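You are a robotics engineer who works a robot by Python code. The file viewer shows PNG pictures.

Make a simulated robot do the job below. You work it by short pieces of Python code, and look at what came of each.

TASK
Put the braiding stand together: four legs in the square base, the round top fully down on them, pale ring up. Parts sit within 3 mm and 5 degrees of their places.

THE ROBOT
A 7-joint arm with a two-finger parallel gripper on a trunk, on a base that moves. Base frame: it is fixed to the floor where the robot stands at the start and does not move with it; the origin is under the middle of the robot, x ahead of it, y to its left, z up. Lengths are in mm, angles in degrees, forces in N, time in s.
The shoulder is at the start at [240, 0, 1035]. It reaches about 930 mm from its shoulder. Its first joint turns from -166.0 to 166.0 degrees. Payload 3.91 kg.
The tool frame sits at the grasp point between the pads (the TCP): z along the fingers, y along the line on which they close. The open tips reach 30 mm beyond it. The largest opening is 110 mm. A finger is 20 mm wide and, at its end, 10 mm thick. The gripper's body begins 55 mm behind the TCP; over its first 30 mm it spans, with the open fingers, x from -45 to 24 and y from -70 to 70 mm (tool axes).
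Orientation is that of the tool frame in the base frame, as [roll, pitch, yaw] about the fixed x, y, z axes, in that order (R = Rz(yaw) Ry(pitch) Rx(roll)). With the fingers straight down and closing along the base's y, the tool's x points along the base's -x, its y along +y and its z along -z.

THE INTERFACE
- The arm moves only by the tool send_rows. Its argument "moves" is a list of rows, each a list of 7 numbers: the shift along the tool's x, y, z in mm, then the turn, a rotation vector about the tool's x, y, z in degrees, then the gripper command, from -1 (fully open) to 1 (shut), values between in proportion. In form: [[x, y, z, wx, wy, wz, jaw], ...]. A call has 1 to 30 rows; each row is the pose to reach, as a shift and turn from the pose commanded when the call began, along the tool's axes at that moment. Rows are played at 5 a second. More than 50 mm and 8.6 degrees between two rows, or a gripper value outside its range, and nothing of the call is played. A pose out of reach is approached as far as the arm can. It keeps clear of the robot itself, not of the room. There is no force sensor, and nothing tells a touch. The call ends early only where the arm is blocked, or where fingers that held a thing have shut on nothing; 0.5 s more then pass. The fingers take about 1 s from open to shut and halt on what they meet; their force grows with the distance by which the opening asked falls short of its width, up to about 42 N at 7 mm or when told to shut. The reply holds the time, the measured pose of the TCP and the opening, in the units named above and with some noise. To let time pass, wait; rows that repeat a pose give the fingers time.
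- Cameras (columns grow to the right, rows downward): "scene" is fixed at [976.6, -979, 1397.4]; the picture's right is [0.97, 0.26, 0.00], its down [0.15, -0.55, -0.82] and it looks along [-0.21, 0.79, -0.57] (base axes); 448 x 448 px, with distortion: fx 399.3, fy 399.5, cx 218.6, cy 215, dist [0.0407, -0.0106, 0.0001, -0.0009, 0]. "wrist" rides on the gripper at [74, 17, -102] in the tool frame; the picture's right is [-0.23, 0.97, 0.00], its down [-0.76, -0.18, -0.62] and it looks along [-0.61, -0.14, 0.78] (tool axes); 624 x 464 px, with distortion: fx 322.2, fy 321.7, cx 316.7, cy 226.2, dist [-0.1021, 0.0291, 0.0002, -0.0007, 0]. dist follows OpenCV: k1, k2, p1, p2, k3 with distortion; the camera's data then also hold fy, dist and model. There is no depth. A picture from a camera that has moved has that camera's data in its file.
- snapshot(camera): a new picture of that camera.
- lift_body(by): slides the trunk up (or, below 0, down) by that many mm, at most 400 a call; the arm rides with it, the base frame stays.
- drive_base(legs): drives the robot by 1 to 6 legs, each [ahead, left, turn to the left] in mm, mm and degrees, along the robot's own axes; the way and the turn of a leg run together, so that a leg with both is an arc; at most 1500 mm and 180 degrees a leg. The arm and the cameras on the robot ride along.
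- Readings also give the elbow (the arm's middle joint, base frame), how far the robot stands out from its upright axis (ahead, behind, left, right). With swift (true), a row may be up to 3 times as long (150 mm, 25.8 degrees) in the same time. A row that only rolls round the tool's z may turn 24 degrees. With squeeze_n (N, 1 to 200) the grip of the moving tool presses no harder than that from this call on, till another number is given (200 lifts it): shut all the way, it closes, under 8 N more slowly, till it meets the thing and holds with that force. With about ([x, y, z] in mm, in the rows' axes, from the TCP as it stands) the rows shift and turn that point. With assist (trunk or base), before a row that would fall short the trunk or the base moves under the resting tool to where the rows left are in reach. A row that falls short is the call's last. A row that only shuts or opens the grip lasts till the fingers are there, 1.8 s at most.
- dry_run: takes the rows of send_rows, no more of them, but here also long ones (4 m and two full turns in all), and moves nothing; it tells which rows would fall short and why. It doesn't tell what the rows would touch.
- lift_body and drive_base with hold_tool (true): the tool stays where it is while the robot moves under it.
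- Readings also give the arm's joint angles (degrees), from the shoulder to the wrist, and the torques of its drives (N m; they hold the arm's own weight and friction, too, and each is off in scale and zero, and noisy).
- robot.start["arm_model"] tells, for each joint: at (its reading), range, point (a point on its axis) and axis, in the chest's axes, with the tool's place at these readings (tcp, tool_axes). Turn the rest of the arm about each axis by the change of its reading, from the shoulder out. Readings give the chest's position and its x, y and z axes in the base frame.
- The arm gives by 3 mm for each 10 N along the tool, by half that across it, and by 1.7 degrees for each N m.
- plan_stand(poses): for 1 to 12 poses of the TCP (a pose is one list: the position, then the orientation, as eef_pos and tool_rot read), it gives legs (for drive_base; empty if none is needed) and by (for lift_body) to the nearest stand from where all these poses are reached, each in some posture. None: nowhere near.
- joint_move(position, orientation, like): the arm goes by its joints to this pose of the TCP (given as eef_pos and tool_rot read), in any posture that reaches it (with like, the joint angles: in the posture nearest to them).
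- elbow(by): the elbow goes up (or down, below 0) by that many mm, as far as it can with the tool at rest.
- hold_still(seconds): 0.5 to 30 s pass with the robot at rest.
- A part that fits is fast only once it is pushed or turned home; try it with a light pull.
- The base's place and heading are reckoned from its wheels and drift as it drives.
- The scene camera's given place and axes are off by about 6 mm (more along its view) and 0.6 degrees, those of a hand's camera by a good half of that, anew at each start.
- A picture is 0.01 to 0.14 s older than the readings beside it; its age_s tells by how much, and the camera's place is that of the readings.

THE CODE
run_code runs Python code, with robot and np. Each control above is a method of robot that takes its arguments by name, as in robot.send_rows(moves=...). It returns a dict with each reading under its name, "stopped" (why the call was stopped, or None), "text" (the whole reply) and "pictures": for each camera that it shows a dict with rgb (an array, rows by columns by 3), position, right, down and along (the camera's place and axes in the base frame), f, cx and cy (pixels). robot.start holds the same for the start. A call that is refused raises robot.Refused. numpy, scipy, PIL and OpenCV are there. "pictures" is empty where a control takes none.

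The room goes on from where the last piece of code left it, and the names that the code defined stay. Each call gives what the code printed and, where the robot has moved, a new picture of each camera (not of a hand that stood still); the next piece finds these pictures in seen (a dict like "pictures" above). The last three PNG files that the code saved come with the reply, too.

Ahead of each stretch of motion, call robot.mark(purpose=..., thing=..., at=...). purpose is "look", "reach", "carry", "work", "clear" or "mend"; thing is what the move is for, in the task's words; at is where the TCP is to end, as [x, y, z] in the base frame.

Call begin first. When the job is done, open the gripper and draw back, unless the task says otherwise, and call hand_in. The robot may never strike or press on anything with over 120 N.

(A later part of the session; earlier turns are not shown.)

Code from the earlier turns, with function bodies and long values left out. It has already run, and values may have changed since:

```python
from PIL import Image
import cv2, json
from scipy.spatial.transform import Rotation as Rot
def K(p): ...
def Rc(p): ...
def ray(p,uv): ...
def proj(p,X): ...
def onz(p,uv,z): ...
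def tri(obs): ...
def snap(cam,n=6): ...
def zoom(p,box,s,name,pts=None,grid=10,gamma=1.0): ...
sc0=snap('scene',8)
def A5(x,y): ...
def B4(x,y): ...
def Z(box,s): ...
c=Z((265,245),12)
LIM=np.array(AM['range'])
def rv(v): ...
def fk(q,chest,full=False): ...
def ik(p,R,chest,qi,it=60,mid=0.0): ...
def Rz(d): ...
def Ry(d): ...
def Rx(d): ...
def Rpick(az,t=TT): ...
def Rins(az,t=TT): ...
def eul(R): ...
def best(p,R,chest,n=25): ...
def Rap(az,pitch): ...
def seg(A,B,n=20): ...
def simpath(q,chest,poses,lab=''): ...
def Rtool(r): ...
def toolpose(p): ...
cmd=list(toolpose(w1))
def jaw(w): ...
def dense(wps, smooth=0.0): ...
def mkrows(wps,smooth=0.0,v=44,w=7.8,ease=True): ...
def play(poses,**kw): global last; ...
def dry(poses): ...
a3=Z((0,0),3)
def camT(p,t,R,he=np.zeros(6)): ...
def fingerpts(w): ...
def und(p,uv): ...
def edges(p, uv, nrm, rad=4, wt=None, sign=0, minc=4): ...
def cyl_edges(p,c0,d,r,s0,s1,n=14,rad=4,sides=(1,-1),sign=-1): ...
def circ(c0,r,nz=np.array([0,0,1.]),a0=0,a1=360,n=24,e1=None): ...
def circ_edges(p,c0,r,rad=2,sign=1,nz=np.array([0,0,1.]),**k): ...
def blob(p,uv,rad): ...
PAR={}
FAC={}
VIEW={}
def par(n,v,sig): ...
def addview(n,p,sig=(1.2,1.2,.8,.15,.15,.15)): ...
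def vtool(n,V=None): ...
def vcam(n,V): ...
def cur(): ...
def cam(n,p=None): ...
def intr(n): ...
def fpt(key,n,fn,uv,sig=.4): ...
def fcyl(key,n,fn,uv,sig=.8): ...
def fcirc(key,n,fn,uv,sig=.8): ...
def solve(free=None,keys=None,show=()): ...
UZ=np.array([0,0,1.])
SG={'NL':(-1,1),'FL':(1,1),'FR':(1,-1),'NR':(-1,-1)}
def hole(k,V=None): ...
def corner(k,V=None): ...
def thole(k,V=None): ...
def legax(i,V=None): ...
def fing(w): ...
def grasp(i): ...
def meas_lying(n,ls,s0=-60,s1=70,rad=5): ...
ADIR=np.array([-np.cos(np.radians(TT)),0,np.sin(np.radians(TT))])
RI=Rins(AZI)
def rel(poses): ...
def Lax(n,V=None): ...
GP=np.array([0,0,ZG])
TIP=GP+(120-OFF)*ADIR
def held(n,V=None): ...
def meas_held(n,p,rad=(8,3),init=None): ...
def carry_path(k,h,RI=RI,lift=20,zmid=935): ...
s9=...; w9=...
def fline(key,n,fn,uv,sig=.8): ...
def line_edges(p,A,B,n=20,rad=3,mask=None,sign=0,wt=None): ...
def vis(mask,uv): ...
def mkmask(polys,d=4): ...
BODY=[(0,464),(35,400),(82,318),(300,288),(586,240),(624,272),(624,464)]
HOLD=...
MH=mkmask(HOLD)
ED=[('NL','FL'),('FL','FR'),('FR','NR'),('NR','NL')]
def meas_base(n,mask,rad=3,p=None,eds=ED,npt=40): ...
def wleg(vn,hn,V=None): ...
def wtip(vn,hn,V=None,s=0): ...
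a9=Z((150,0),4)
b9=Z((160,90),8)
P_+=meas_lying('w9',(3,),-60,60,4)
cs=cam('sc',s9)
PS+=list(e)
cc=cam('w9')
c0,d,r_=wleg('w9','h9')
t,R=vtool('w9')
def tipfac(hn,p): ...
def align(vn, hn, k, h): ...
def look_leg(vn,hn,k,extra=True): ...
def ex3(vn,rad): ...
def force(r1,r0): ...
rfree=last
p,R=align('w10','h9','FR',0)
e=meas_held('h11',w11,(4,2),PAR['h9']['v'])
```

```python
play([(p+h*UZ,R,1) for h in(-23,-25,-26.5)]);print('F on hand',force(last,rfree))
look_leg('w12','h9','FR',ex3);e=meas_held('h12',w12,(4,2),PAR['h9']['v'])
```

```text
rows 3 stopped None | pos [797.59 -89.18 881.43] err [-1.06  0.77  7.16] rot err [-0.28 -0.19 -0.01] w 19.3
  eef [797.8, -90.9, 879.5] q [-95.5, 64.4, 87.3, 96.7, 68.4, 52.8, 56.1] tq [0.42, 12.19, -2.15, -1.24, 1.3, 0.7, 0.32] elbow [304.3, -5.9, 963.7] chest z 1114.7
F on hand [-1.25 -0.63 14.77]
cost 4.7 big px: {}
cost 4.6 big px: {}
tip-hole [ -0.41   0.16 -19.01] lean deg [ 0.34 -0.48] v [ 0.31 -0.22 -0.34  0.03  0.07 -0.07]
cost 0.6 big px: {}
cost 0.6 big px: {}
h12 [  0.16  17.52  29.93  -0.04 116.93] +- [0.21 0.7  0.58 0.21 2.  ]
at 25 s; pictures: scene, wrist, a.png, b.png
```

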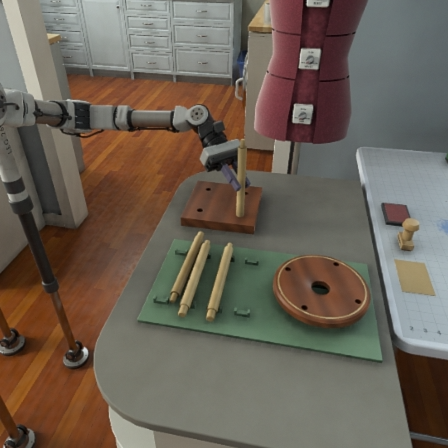

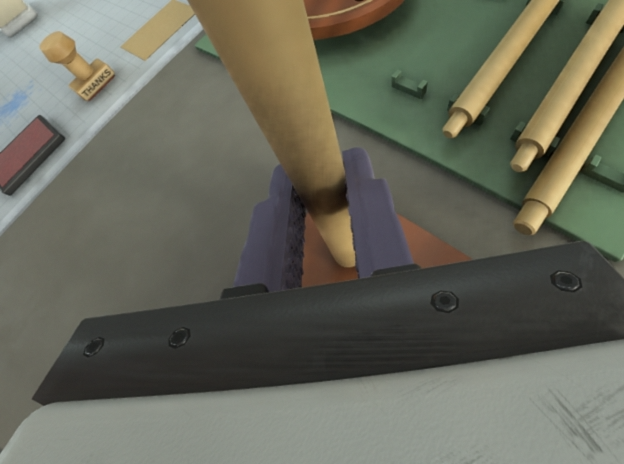

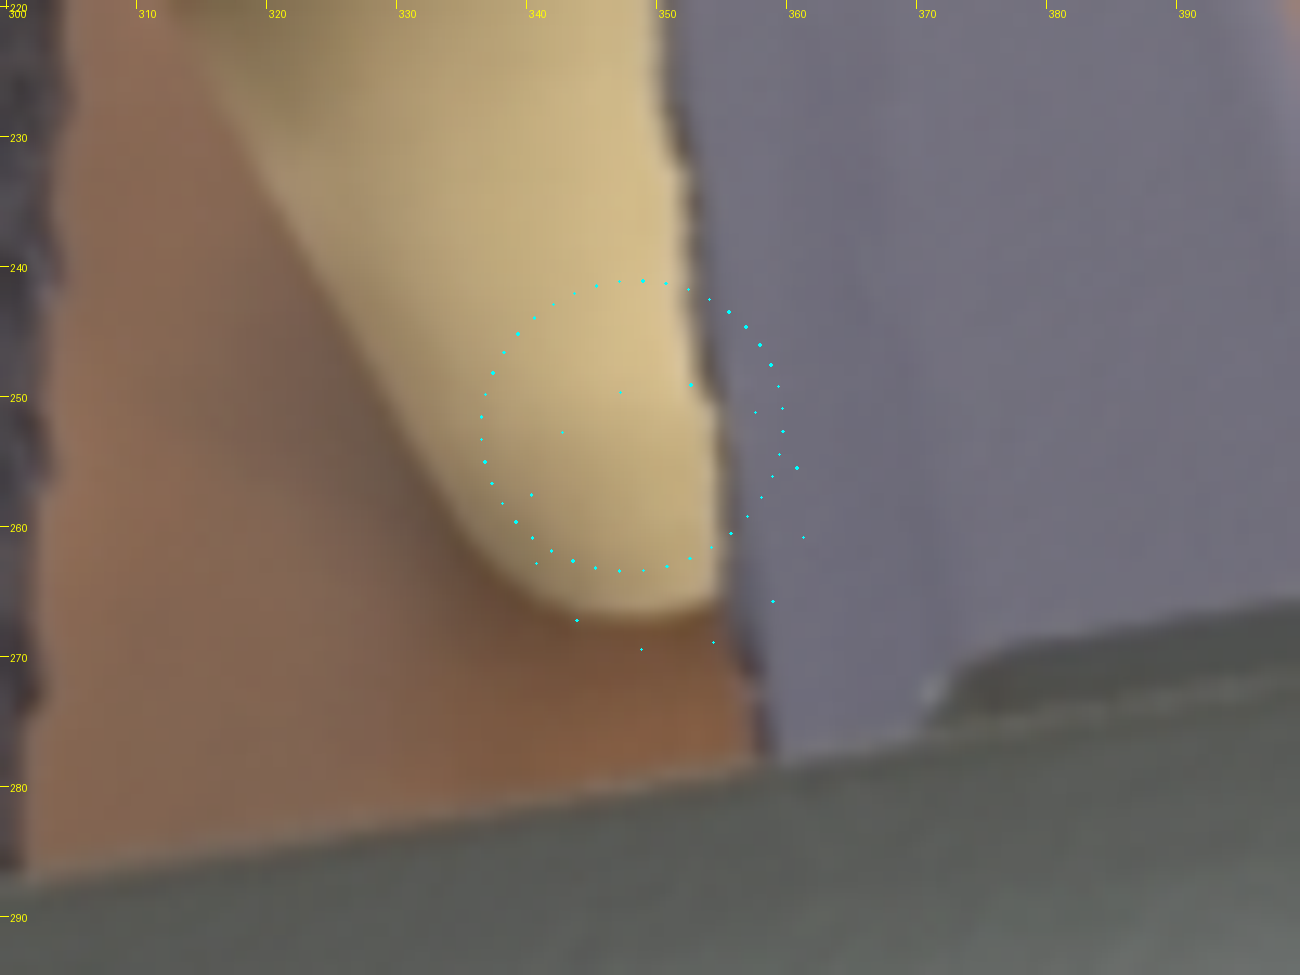

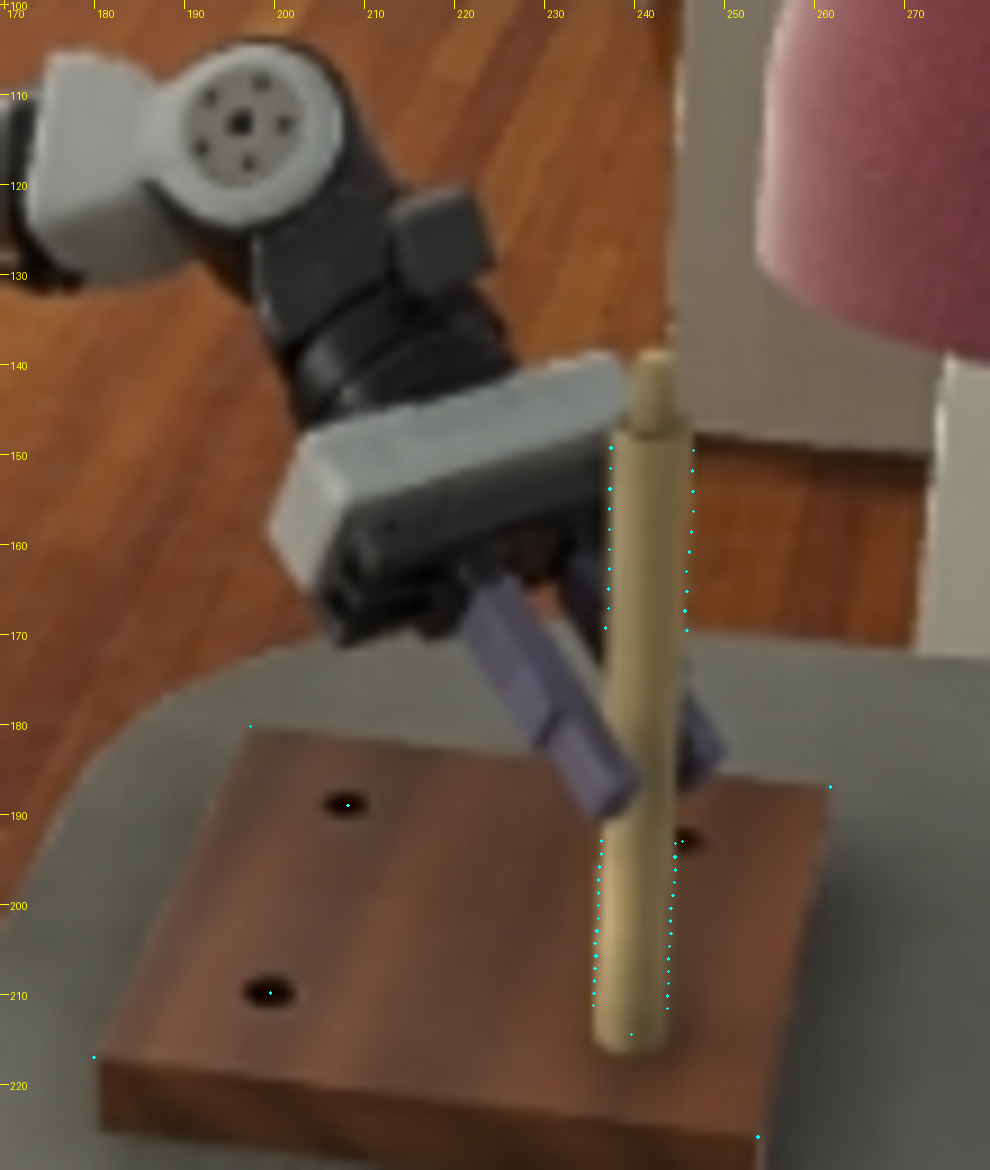

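```python
play([(p+h*UZ,R,1) for h in(-22,-19,-17)]);print('F on hand',force(last,rfree))
look_leg('w13','h9','FR',ex3)
def shift(p0,p1,box):
    A=cv2.cvtColor(p0['rgb'],cv2.COLOR_RGB2GRAY).astype(np.float32);B=cv2.cvtColor(p1['rgb'],cv2.COLOR_RGB2GRAY).astype(np.float32)
    W=np.array([[1,0,box[0]],[0,1,box[1]]],np.float32)
    _,W=cv2.findTransformECC(A[box[1]:box[3],box[0]:box[2]].copy(),B,W,cv2.MOTION_TRANSLATION,(3,100,1e-6),None,1);return W[:,2]-box[:2]
for s_ in(s12,s13): print('finger',shift(s11,s_,(226,172,252,192)),'foot',shift(s11,s_,(232,208,248,221)),'base',shift(s11,s_,(178,182,225,230)),shift(s11,s_,(246,195,266,238)))
```

```text
rows 3 stopped None | pos [797.58 -88.91 884.48] err [-1.07  1.04  0.71] rot err [ 0.11  0.26 -0.01] w 19.3
  eef [797.9, -91.0, 884.1] q [-95.4, 65.2, 87.2, 97.0, 68.6, 52.9, 55.1] tq [0.86, 14.7, -8.41, 3.14, -0.78, -0.53, 0.18] elbow [303.3, -8.4, 966.1] chest z 1114.8
F on hand [-0.01  1.29  0.07]
cost 5.7 big px: {}
cost 5.6 big px: {}
tip-hole [ -0.59   0.91 -16.07] lean deg [-0.13 -0.11] v [ 1.16 -0.55 -0.29  0.02  0.08 -0.07]
finger [-0.44 -0.21] foot [-0.01 -0.14] base [ 0. -0.] [-0.01 -0.01]
finger [ 0.04 -1.04] foot [ 0.05 -0.86] base [-0.02 -0.  ] [-0.01 -0.01]
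at 26 s; pictures: scene, wrist, a.png, b.png
```

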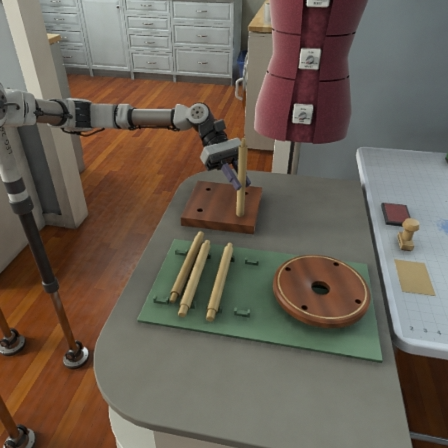

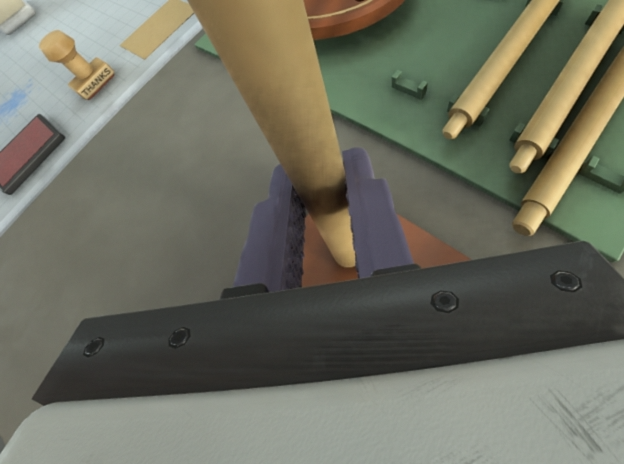

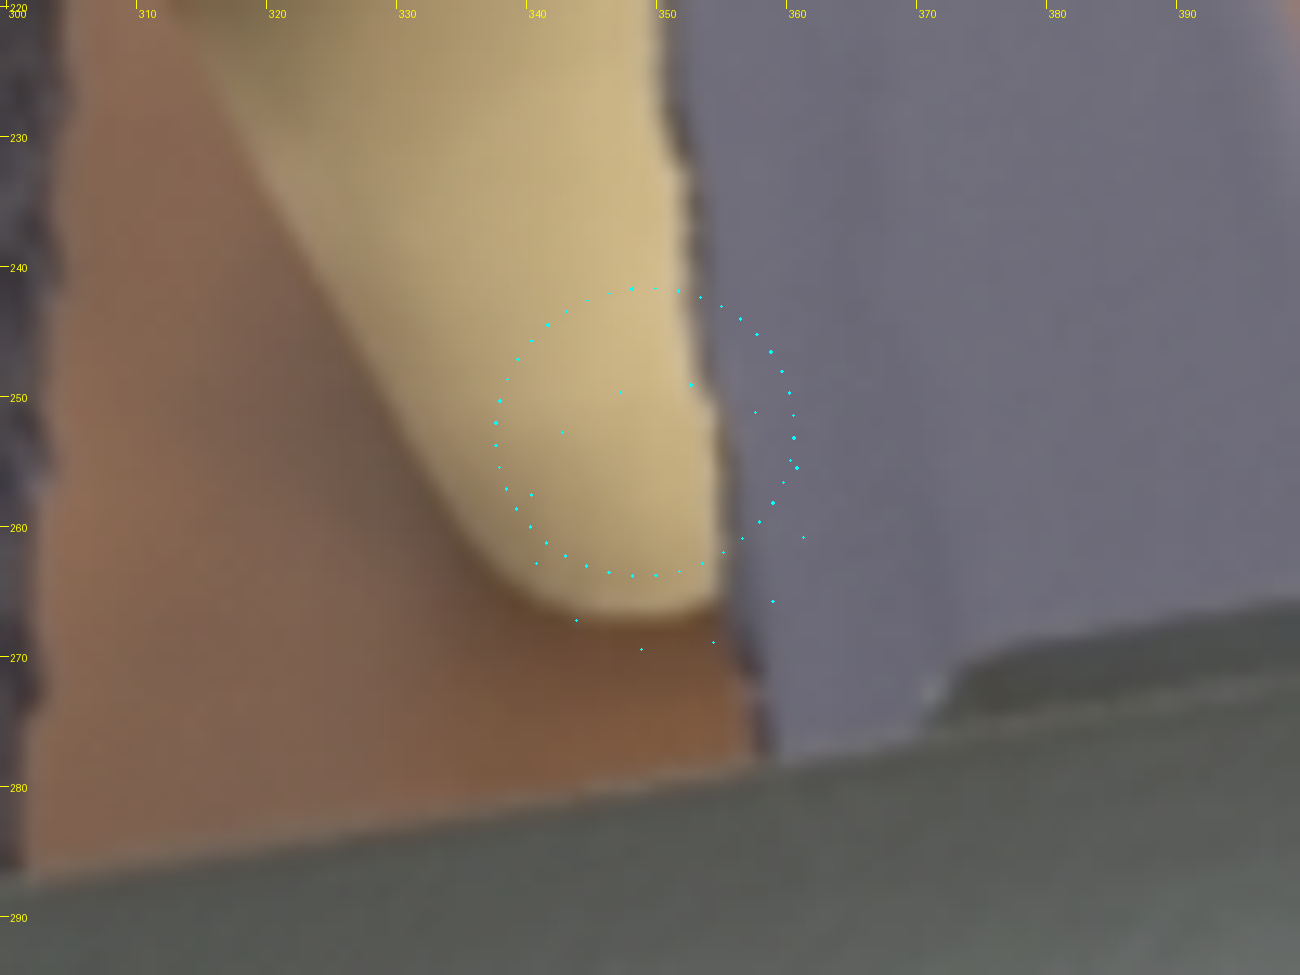

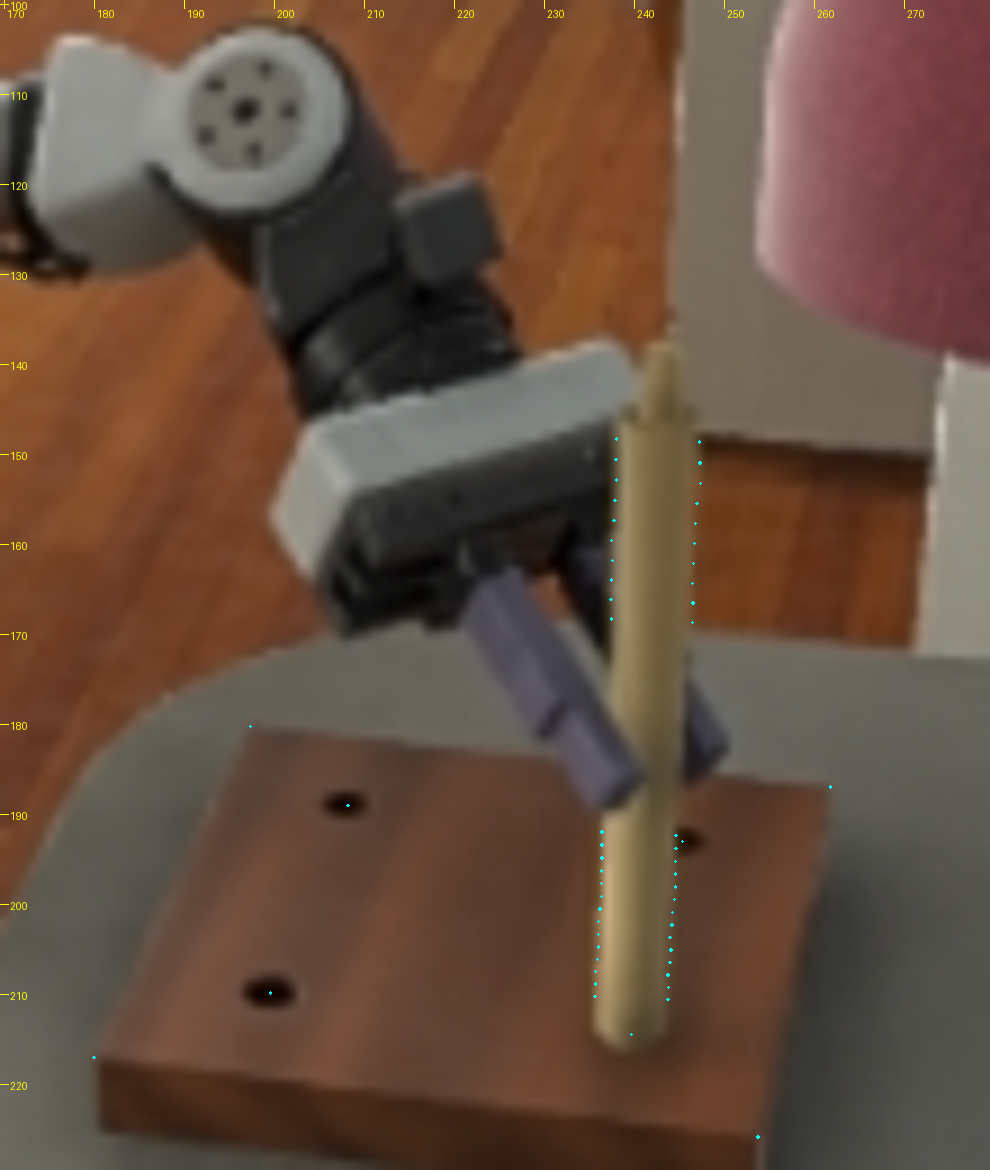

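```python
cc=cam('w11');c0,d,r_=Lax('L1');L=PAR['legL']['v'][0]
zoom(w11,(500,185,570,245),18,'a.png',list(proj(cc,circ(c0+(L-20)*d,10.5,d,e1=UZ,a0=-90,a1=90,n=13)))+list(proj(cc,circ(c0+L*d,6,d,e1=UZ,n=16)))+list(proj(cc,circ(c0+(L-2)*d,8,d,e1=UZ,n=16))))
cs=cam('sc');ims=[]
for s_ in(sc0,s10,s11,s12,s13):
    zoom(s_,(230,200,250,222),18,'t.png',proj(cs,circ(hole('FR'),10.5,a0=180,a1=380,n=11)),grid=0);ims.append(np.array(Image.open('t.png')))
Image.fromarray(np.hstack(ims)).save('b.png')
ims=[]
for s_ in(s11,s12,s13):
    zoom(s_,(232,134,254,156),20,'t.png',list(proj(cs,circ(hole('FR')+(2*L-40)*UZ,10.5,a0=180,a1=380,n=11)))+list(proj(cs,circ(hole('FR')+(2*L-20)*UZ,4,n=8))),grid=0);ims.append(np.array(Image.open('t.png')))
Image.fromarray(np.hstack(ims)).save('t.png')
```

```text
at 26 s; pictures: a.png, b.png, t.png
```

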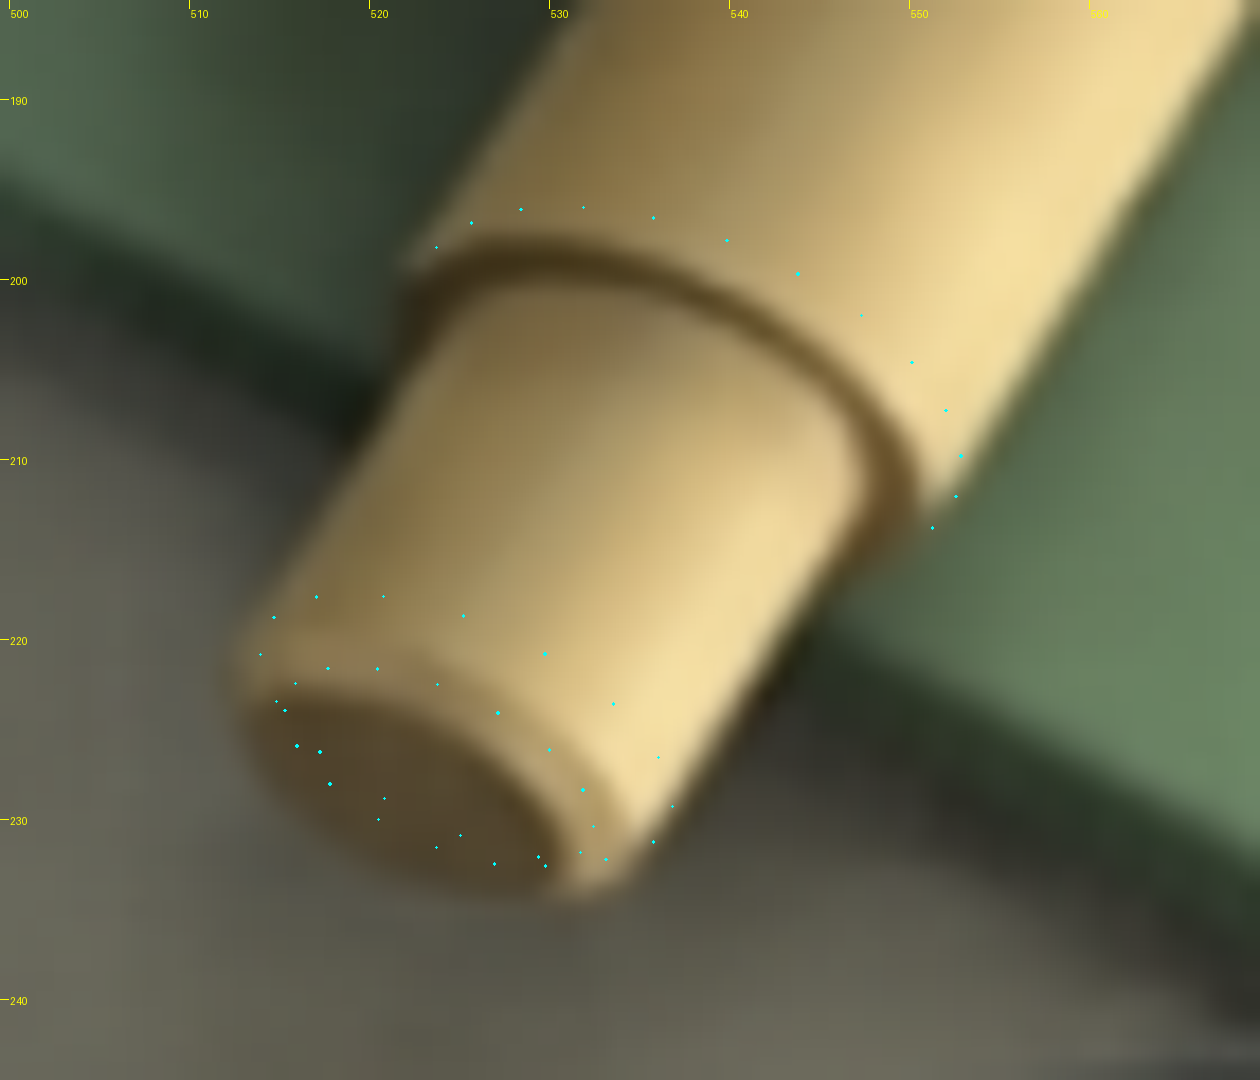

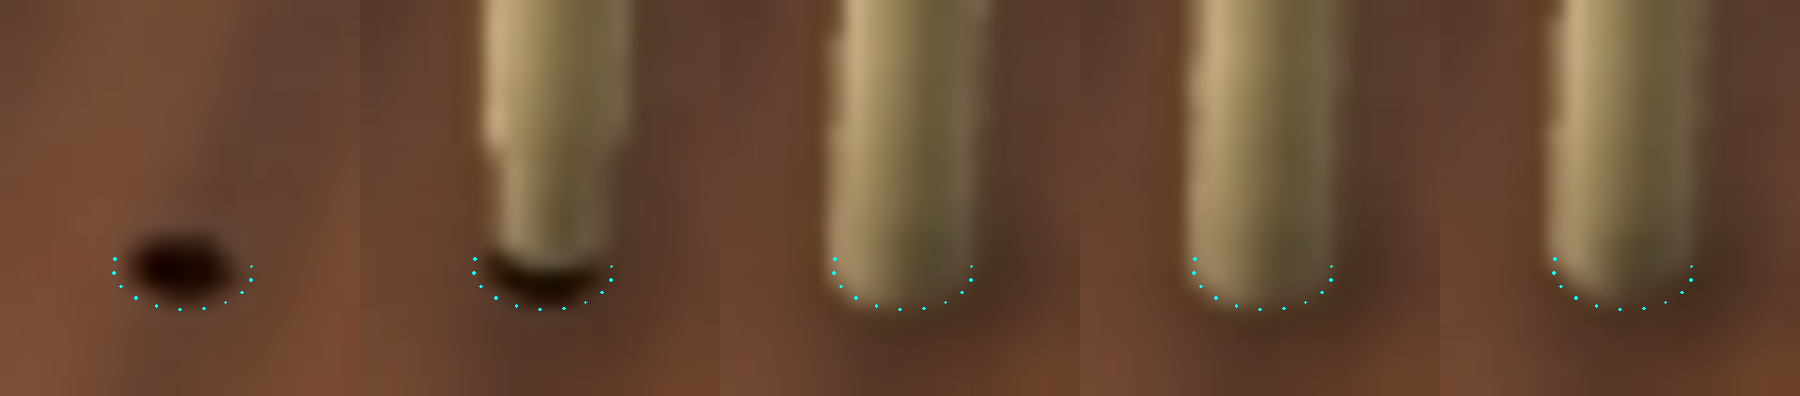

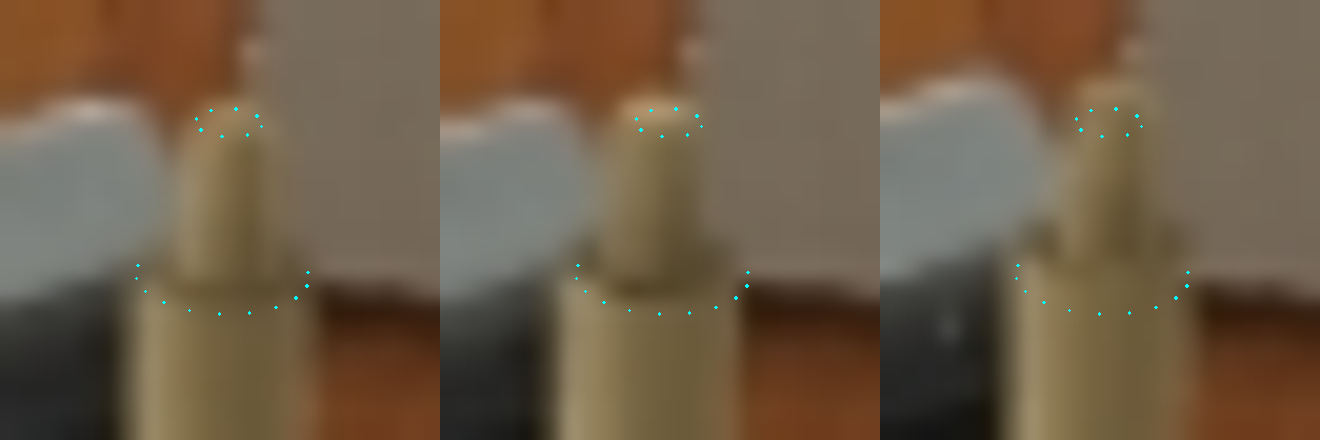

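```python
def pressrows(p,R,hs,seat=-19.8):
    ax=R[:,1];sg=-1.0
    return [(p+h*UZ,rv(sg*ax*np.radians(.13*max(0,seat-h)))@R,1) for h in hs]
print(R[:,1])
assert R[0,1]<0 and R[1,1]<0
play(pressrows(p,R,(-20,-24,-28,-32,-34)));print('F on hand',force(last,rfree));s14=snap('scene')
play(pressrows(p,R,(-27,-21,-17.5)));print('F on hand',force(last,rfree))
look_leg('w15','h9','FR',ex3);e=meas_held('h15',w15,(4,2),PAR['h9']['v'])
for s_ in(s14,s15): print('finger',shift(s11,s_,(226,172,252,192)),'foot',shift(s11,s_,(232,208,248,221)),'base',shift(s11,s_,(178,182,225,230)),shift(s11,s_,(246,195,266,238)))
```

```text
[-0.66 -0.75  0.  ]
rows 5 stopped None | pos [796.8  -90.25 880.77] err [-1.85 -0.31 14.  ] rot err [-0.69 -1.51  0.13] w 19.4
  eef [796.9, -89.5, 879.8] q [-95.4, 64.8, 87.6, 96.8, 68.9, 52.5, 55.8] tq [-1.04, 9.63, 5.25, -4.09, 3.3, 2.53, 0.28] elbow [303.1, -7.4, 965.9] chest z 1115.2
F on hand [ 0.78 -1.61 29.69]
rows 3 stopped None | pos [799.26 -90.5  882.24] err [ 0.6  -0.55 -1.03] rot err [0.18 0.17 0.18] w 19.4
  eef [798.2, -89.1, 884.1] q [-95.4, 65.1, 87.2, 97.1, 68.7, 52.8, 55.1] tq [1.2, 14.8, -8.49, 3.13, -0.95, -0.81, 0.24] elbow [304.6, -5.8, 966.7] chest z 1113.5
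F on hand [-1.34  1.59 -0.46]
cost 4.4 big px: {}
cost 4.4 big px: {}
tip-hole [  0.05   0.18 -18.28] lean deg [ 0.01 -0.02] v [-0.2   0.09 -0.28  0.04  0.04 -0.12]
cost 0.6 big px: {}
cost 1.0 big px: {}
h15 [  0.17  17.47  30.08   0.05 116.93] +- [0.22 0.69 0.58 0.21 2.  ]
finger [-0.39 -0.03] foot [ 0.05 -0.24] base [ 0.02 -0.01] [-0.01 -0.02]
finger [ 0.   -0.89] foot [ 0.24 -0.61] base [ 0.02 -0.03] [-0.02 -0.03]
at 28 s; pictures: scene, wrist, a.png, b.png
```

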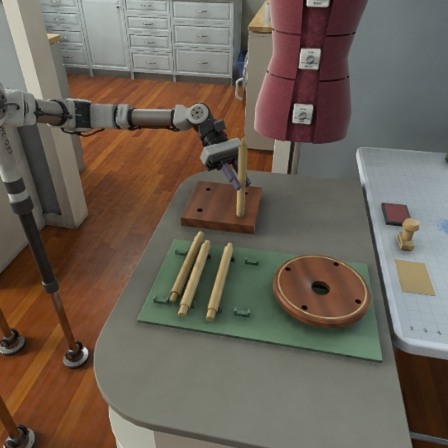

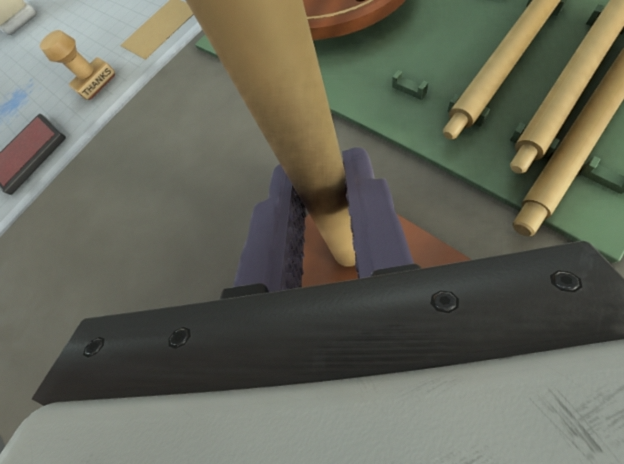

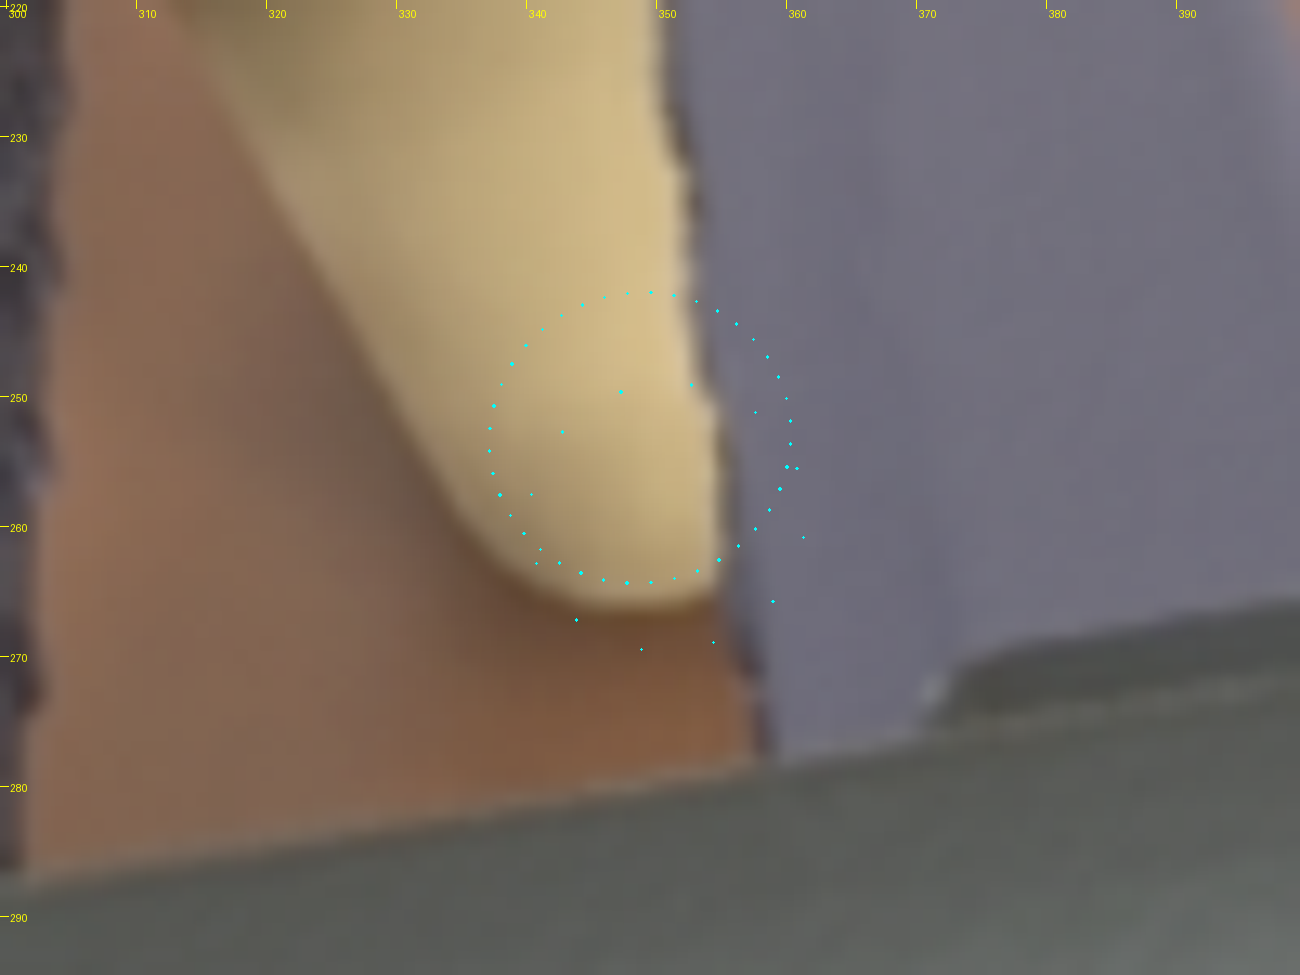

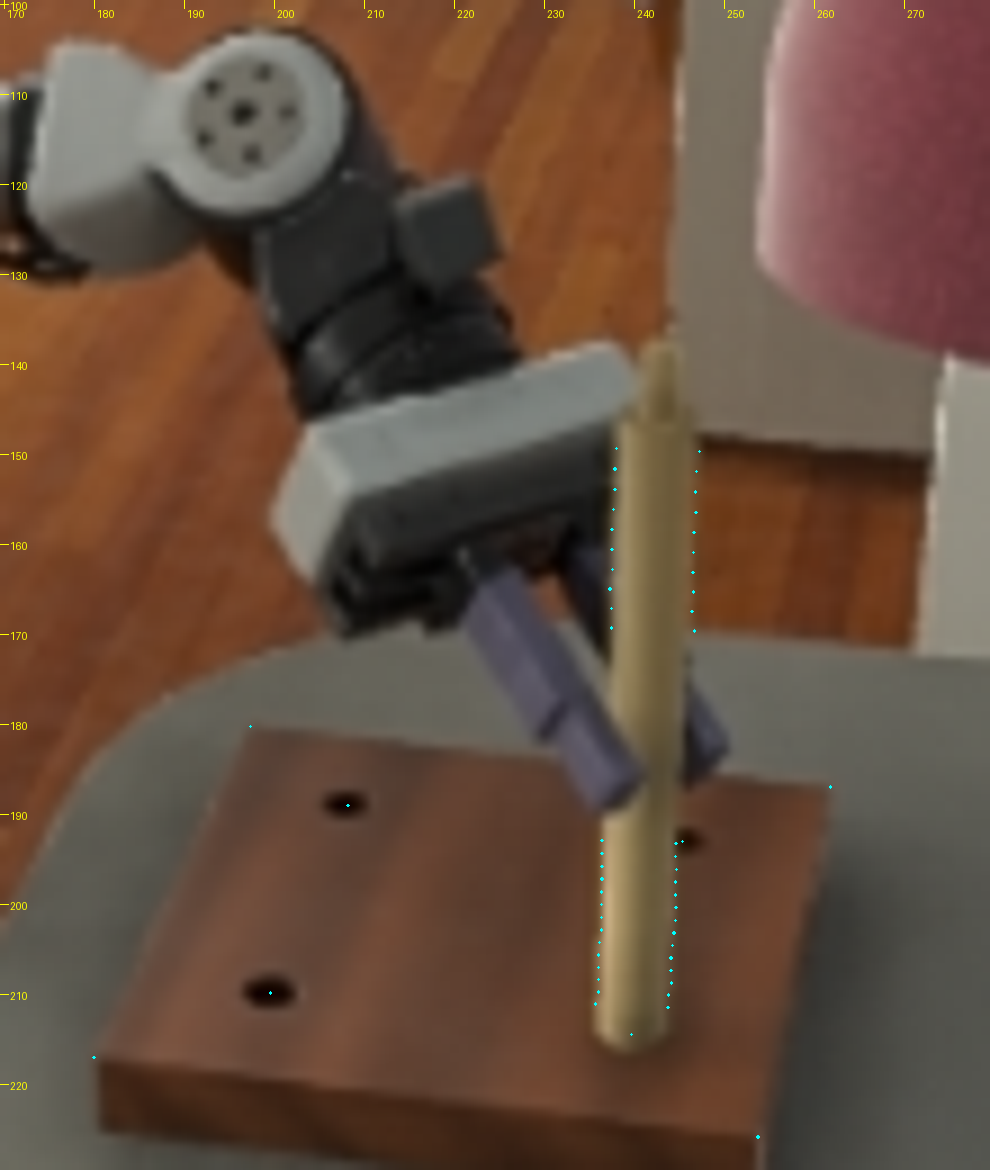

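```python
def boxpts(x0,x1,y0,y1,z0,z1,st=12):
    g_=np.meshgrid(*[np.linspace(a_,b_,max(2,int(abs(b_-a_)/st)+1)) for a_,b_ in((x0,x1),(y0,y1),(z0,z1))]);return np.array([x.ravel() for x in g_]).T
HAND=np.vstack([boxpts(-45,28,-72,72,-100,-55),boxpts(30,96,-5,39,-130,-85)]+[circ(np.array([0,0,z]),r_,n=16) for z,r_ in[(-110,48),(-135,48),(-160,58),(-185,62),(-210,62),(-235,58),(-252,40)]])
STAND=[]
def check(ps,holding=None,q=None,verbose=True):
    q=np.array(last['joint angles']) if q is None else q;ch=last['chest position'];out=[]
    full=[];prev=(cmd[0],cmd[1],cmd[2])
    for x in ps:
        full+=[((prev[0]+x[0])/2,prev[1]@rv(Rot.from_matrix(prev[1].T@x[1]).as_rotvec()/2),x[2]),x];prev=x
    for p_,R_,j in full:
        w=max(20,(1-j)*55)/2
        Pn=[HAND,boxpts(-10,10,w,w+18,-55,30),boxpts(-10,10,-w-18,-w,-55,30)]
        X=np.vstack(Pn)@R_.T+p_;rad=np.zeros(len(X))
        q,e=ik(p_,R_,ch,q,it=14,mid=0.02);pj=fk(q,ch,True)[2]
        Fa=pj[3]+np.outer(np.linspace(0,1,14),pj[5]-pj[3]);X=np.vstack([X,Fa]);rad=np.r_[rad,np.ones(14)*60]
        if holding is not None:
            Hh=holding@R_.T+p_;X=np.vstack([X,Hh]);rad=np.r_[rad,np.ones(len(Hh))*10.5]
        dm=999
        for k in STAND:
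            h=hole(k);dm=min(dm,(np.hypot(np.linalg.norm(X[:,:2]-h[:2],axis=1),np.maximum(0,X[:,2]-h[2]-212))-rad-10.5).min())
        out.append((dm,(X[:,2]-rad).min(),np.minimum(q-LIM[:,0],LIM[:,1]-q).min(),q[5],e*1000))
    out=np.array(out)
    if verbose: print('n',len(ps),'clear',out[1::2,0].round(),'\n minz',out[1::2,1].round(),'\n min clear',out[:,0].min().round(),'margin',out[:,2].min().round(),'j6min',out[:,3].min().round(),'ikerr',out[:,4].max().round(1),'q',q.round())
    return out
STAND=['FR']
g,R3,az=grasp(3)
def apseg(pA,azA,ptA,pB,azB,ptB,j,n=6): return [(pA+(pB-pA)*s,Rap(azA+(azB-azA)*s,ptA+(ptB-ptA)*s),j) for s in np.linspace(0,1,n+1)[1:]]
def slerp(A,B,s): return A@rv(Rot.from_matrix(A.T@B).as_rotvec()*s)
save=list(cmd);cmd[:]=[p-21*UZ,R,jaw(42)]
back=cmd[0]-55*R[:,2];J=jaw(42)
wp=[(back,R,J),(np.array([728,-130,925.]),slerp(R,R3,.22),J),(np.array([750,-280,905.]),slerp(R,R3,.65),J),(g-65*R3[:,2],R3,J),(g-38*R3[:,2],R3,J)]
psA=mkrows(wp,smooth=.6);check(psA)
cmd[:]=save
rel0=[(p-21*UZ,R,1),(p-21*UZ,R,J)]
dry(rel0+psA)
```

```text
n 22 clear [11. 20. 18. 21. 27. 37. 46. 52. 46. 42. 44. 49. 57. 62. 59. 53. 50. 48. 47. 42. 33. 33.] 
 minz [867. 882. 883. 884. 884. 883. 879. 875. 871. 868. 865. 863. 862. 859. 852. 844. 836. 830. 823. 817. 802. 788.] 
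 min clear 11.0 margin 21.0 j6min 44.0 ikerr 0.0 q [ -61.   79.   97.   95.   76.   66. -122.]
24 every row is in reach
at 28 s; pictures: scene, wrist
```

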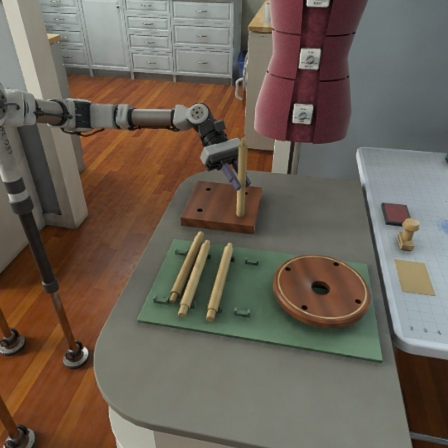

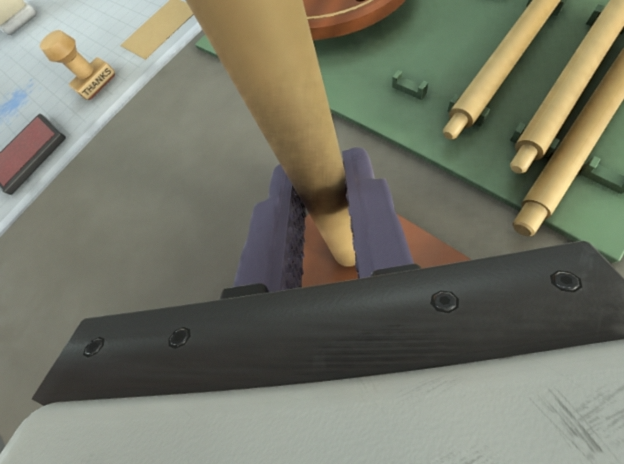

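```python
robot.mark(purpose='clear',thing='fourth leg',at=list(map(float,p-21*UZ)))
play(rel0)
assert last['width']>38
back=cmd[0]-70*R[:,2]
wp=[(back,R,J),(np.array([720,-130,925.]),slerp(R,R3,.22),J),(np.array([750,-280,905.]),slerp(R,R3,.65),J),(g-65*R3[:,2],R3,J),(g-38*R3[:,2],R3,J)]
psA=mkrows(wp,smooth=.6);o=check(psA)
robot.mark(purpose='reach',thing='third leg',at=list(map(float,g)))
play(psA)
w16=snap('wrist');addview('w16',w16);s16=snap('scene')
for rad in(10,3):
    P_=meas_lying('w16',(3,),-60,70,rad);solve(['vw16'],['w16leg3'],show=['vw16'])
t,Rt=vtool('w16');print('true-cmd',t-cmd[0],np.degrees(Rot.from_matrix(Rt@cmd[1].T).as_rotvec()))
cc=cam('w16')
for n in('L1','L2'):P_+=list(cyl_edges(cc,*Lax(n),-50,60,rad=5))
zoom(w16,(0,0,624,330),3,'a.png',P_+list(proj(cc,[thole(k) for k in SG])),grid=20)
zoom(s16,(130,60,330,330),4,'b.png',grid=20)
```

```text
rows 2 stopped None | pos [797.98 -90.02 879.54] err [-0.67 -0.07 -0.23] rot err [0.21 0.16 0.2 ] w 42.7
  eef [797.5, -89.7, 877.5] q [-95.4, 64.8, 87.4, 96.9, 68.8, 52.7, 55.4] tq [0.2, 14.79, -8.98, 2.68, -0.77, -0.54, 0.22] elbow [305.2, -6.5, 963.9] chest z 1113.5
n 22 clear [10. 31. 29. 30. 33. 42. 50. 59. 50. 46. 45. 49. 57. 62. 59. 53. 50. 48. 47. 42. 33. 33.] 
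 minz [867. 887. 888. 887. 886. 884. 880. 875. 872. 868. 866. 863. 862. 859. 853. 845. 837. 830. 823. 817. 803. 788.] 
 min clear 10.0 margin 21.0 j6min 44.0 ikerr 0.0 q [ -61.   79.   97.   95.   76.   66. -122.]
rows 22 stopped None | pos [ 817.65 -321.17  820.78] err [-0.89 -0.27  1.42] rot err [0.03 0.04 0.1 ] w 42.7
  eef [817.6, -322.4, 820.6] q [-59.8, 87.6, 105.0, 95.3, 67.1, 57.9, -119.3] tq [-0.09, 16.71, -8.62, -0.38, -0.34, -0.33, 0.27] elbow [511.0, -43.1, 1092.0] chest z 1113.5
cost 0.6 big px: {}
  vw16 [ 0.25  0.02 -0.49  0.01 -0.    0.04] +- [0.18 1.2  0.52 0.15 0.15 0.09]
cost 0.7 big px: {}
  vw16 [ 0.24  0.02 -0.51  0.01 -0.    0.05] +- [0.18 1.2  0.5  0.15 0.15 0.09]
true-cmd [-0.65 -0.25  0.9 ] [0.04 0.04 0.15]
at 34 s; pictures: scene, wrist, a.png, b.png
```

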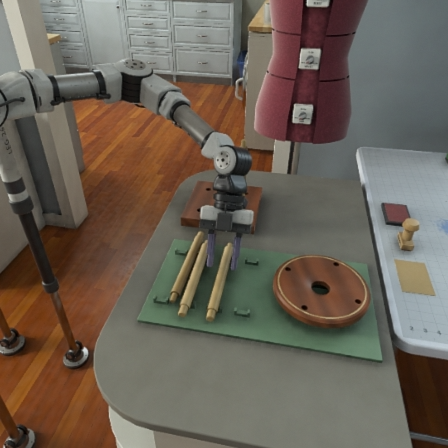

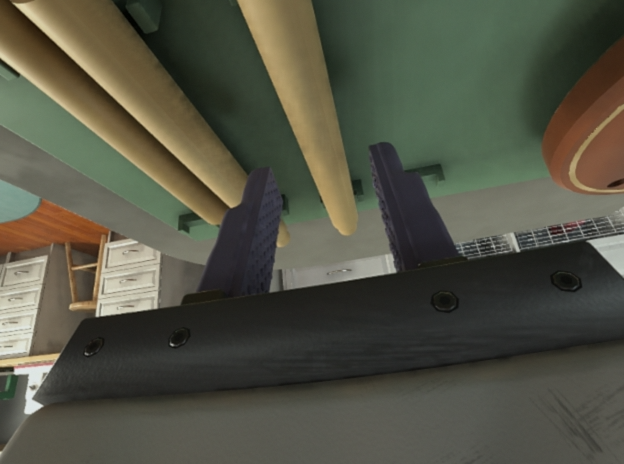

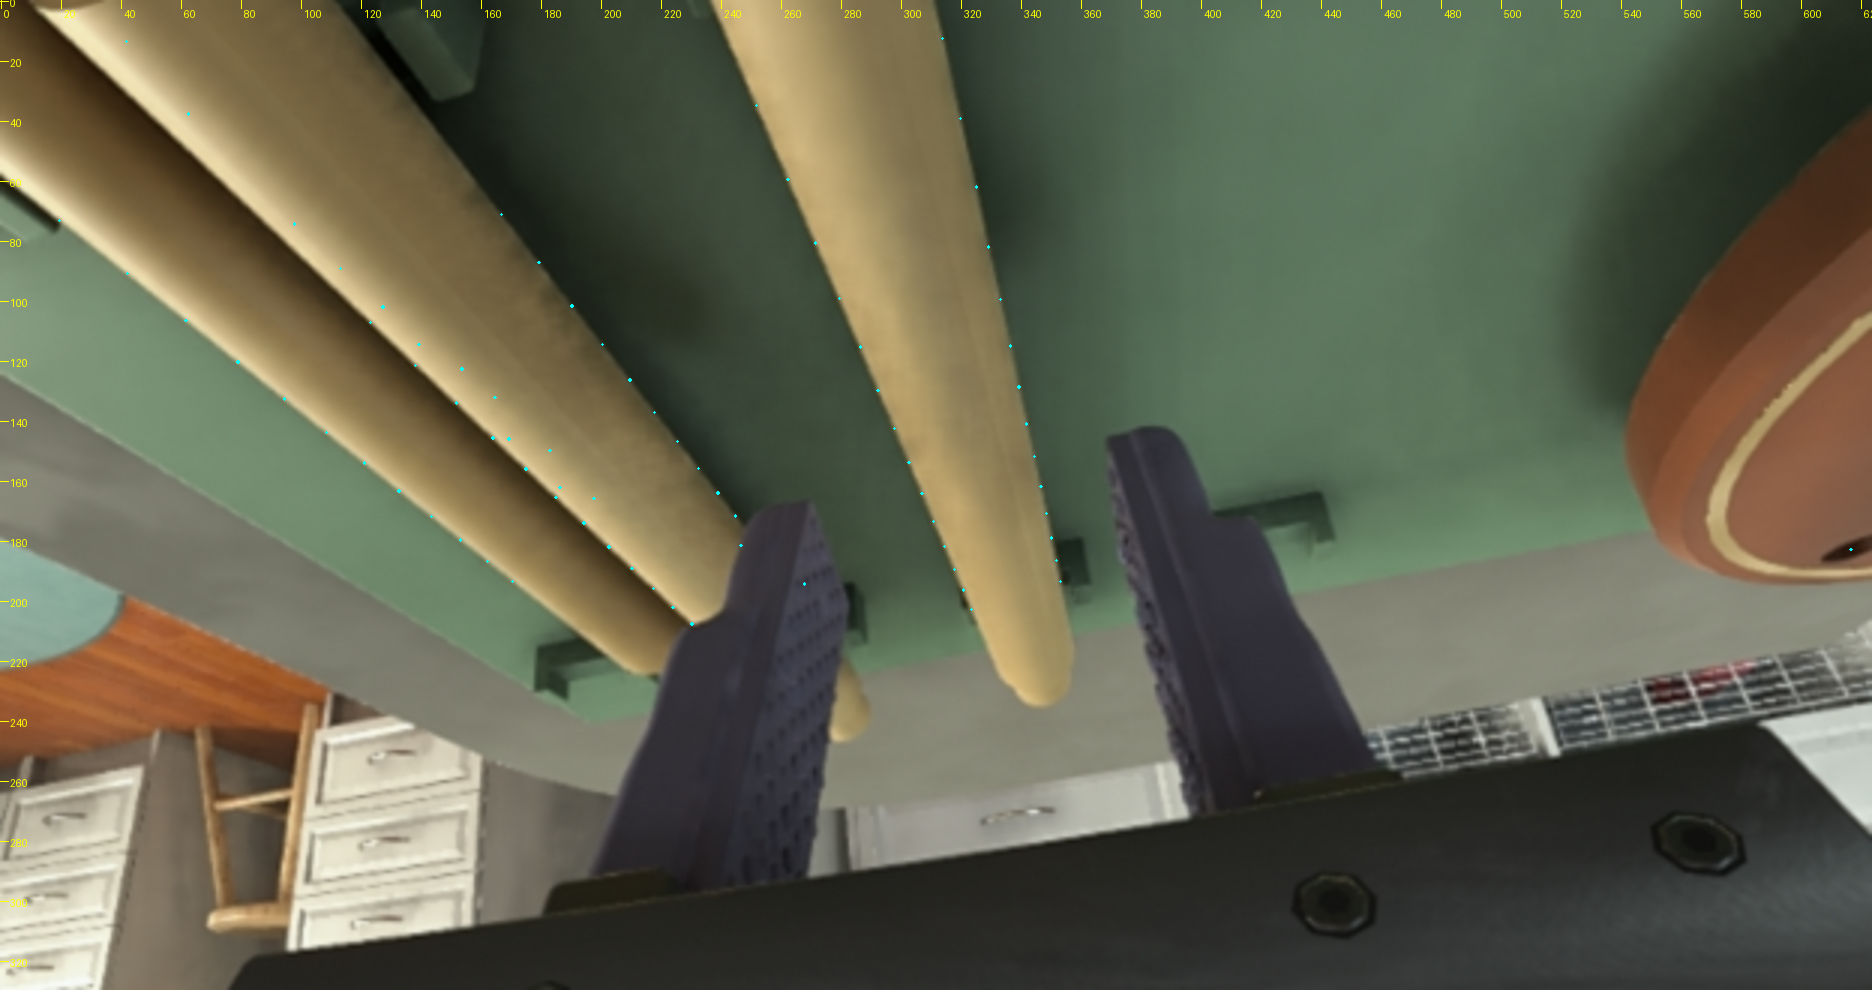

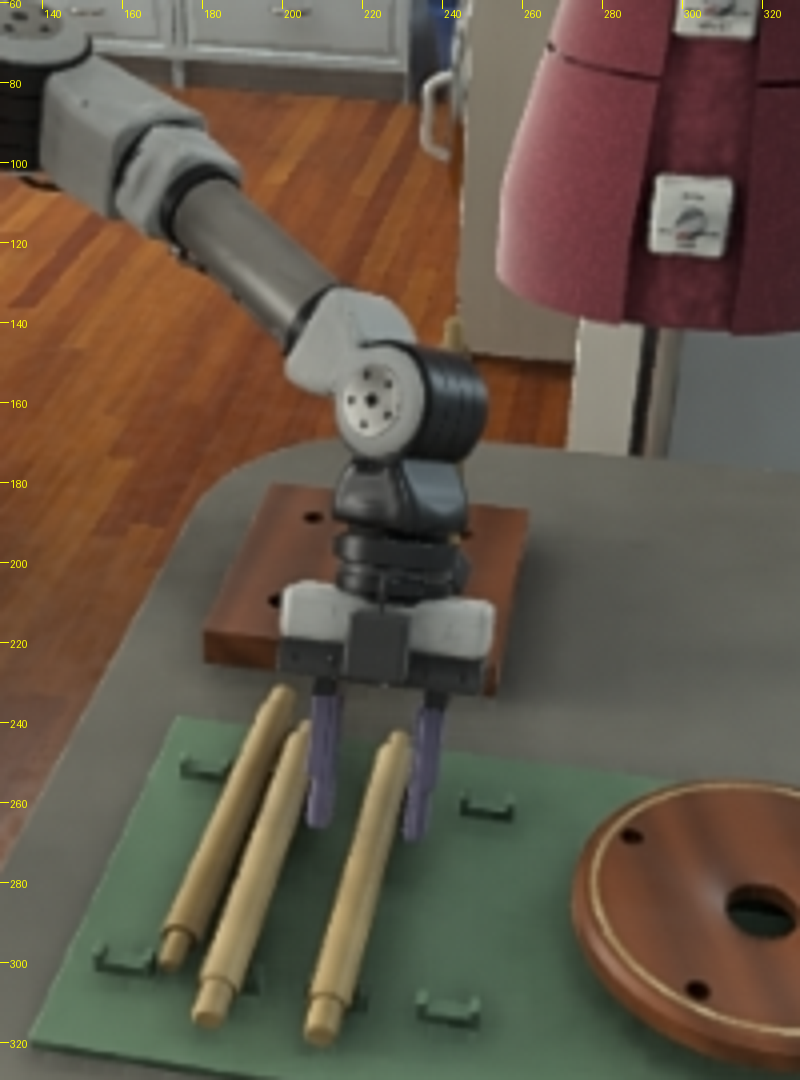

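```python
tgt=g-(t-cmd[0])
play(mkrows([(tgt,R3,J)],v=22)+[(tgt,R3,1.0)])
w17=snap('wrist');addview('w17',w17);e=meas_held('h17',w17)
HL=TIP-np.outer(np.linspace(0,240,25),ADIR)
end=hole('FL')+22*UZ-RI@TIP
wp=[(tgt+40*UZ,R3,1),(np.array([765,-290,895.]),slerp(R3,RI,.3),1),(np.array([728,-135,940.]),slerp(R3,RI,.72),1),(np.array([752,-30,945.]),slerp(R3,RI,.95),1),(end+14*UZ,RI,1),(end,RI,1)]
ps=mkrows(wp,smooth=.6,v=30,w=6.8);o=check(ps,HL);dry(ps);print(set(r_[6] for r_ in rel(ps)))
```

```text
rows 3 stopped None | pos [ 819.47 -340.33  786.2 ] err [-0.96 -0.71  0.65] rot err [ 0.07 -0.03  0.03] w 19.3
  eef [819.4, -340.1, 786.0] q [-57.0, 85.1, 107.6, 93.6, 69.3, 54.8, -119.8] tq [0.68, 16.0, -7.83, 0.14, -0.47, -0.19, 0.23] elbow [523.2, -52.9, 1072.7] chest z 1113.5
cost 0.3 big px: {}
cost 0.3 big px: {}
h17 [  0.27  16.11  29.85  -0.05 117.  ] +- [0.21 0.68 0.56 0.2  2.  ]
n 25 clear [44. 52. 62. 68. 64. 62. 60. 58. 53. 44. 34. 24. 15.  9. 11. 15. 20. 22. 24. 31. 38. 44. 53. 64. 71.] 
 minz [769. 797. 808. 815. 819. 824. 827. 829. 828. 826. 824. 821. 820. 818. 817. 816. 816. 814. 811. 810. 809. 807. 803. 793. 786.] 
 min clear 9.0 margin 23.0 j6min 52.0 ikerr 0.0 q [-91.  67.  74.  79.  64.  69.  64.]
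25 every row is in reach
{1.0}
at 36 s; pictures: scene, wrist
```

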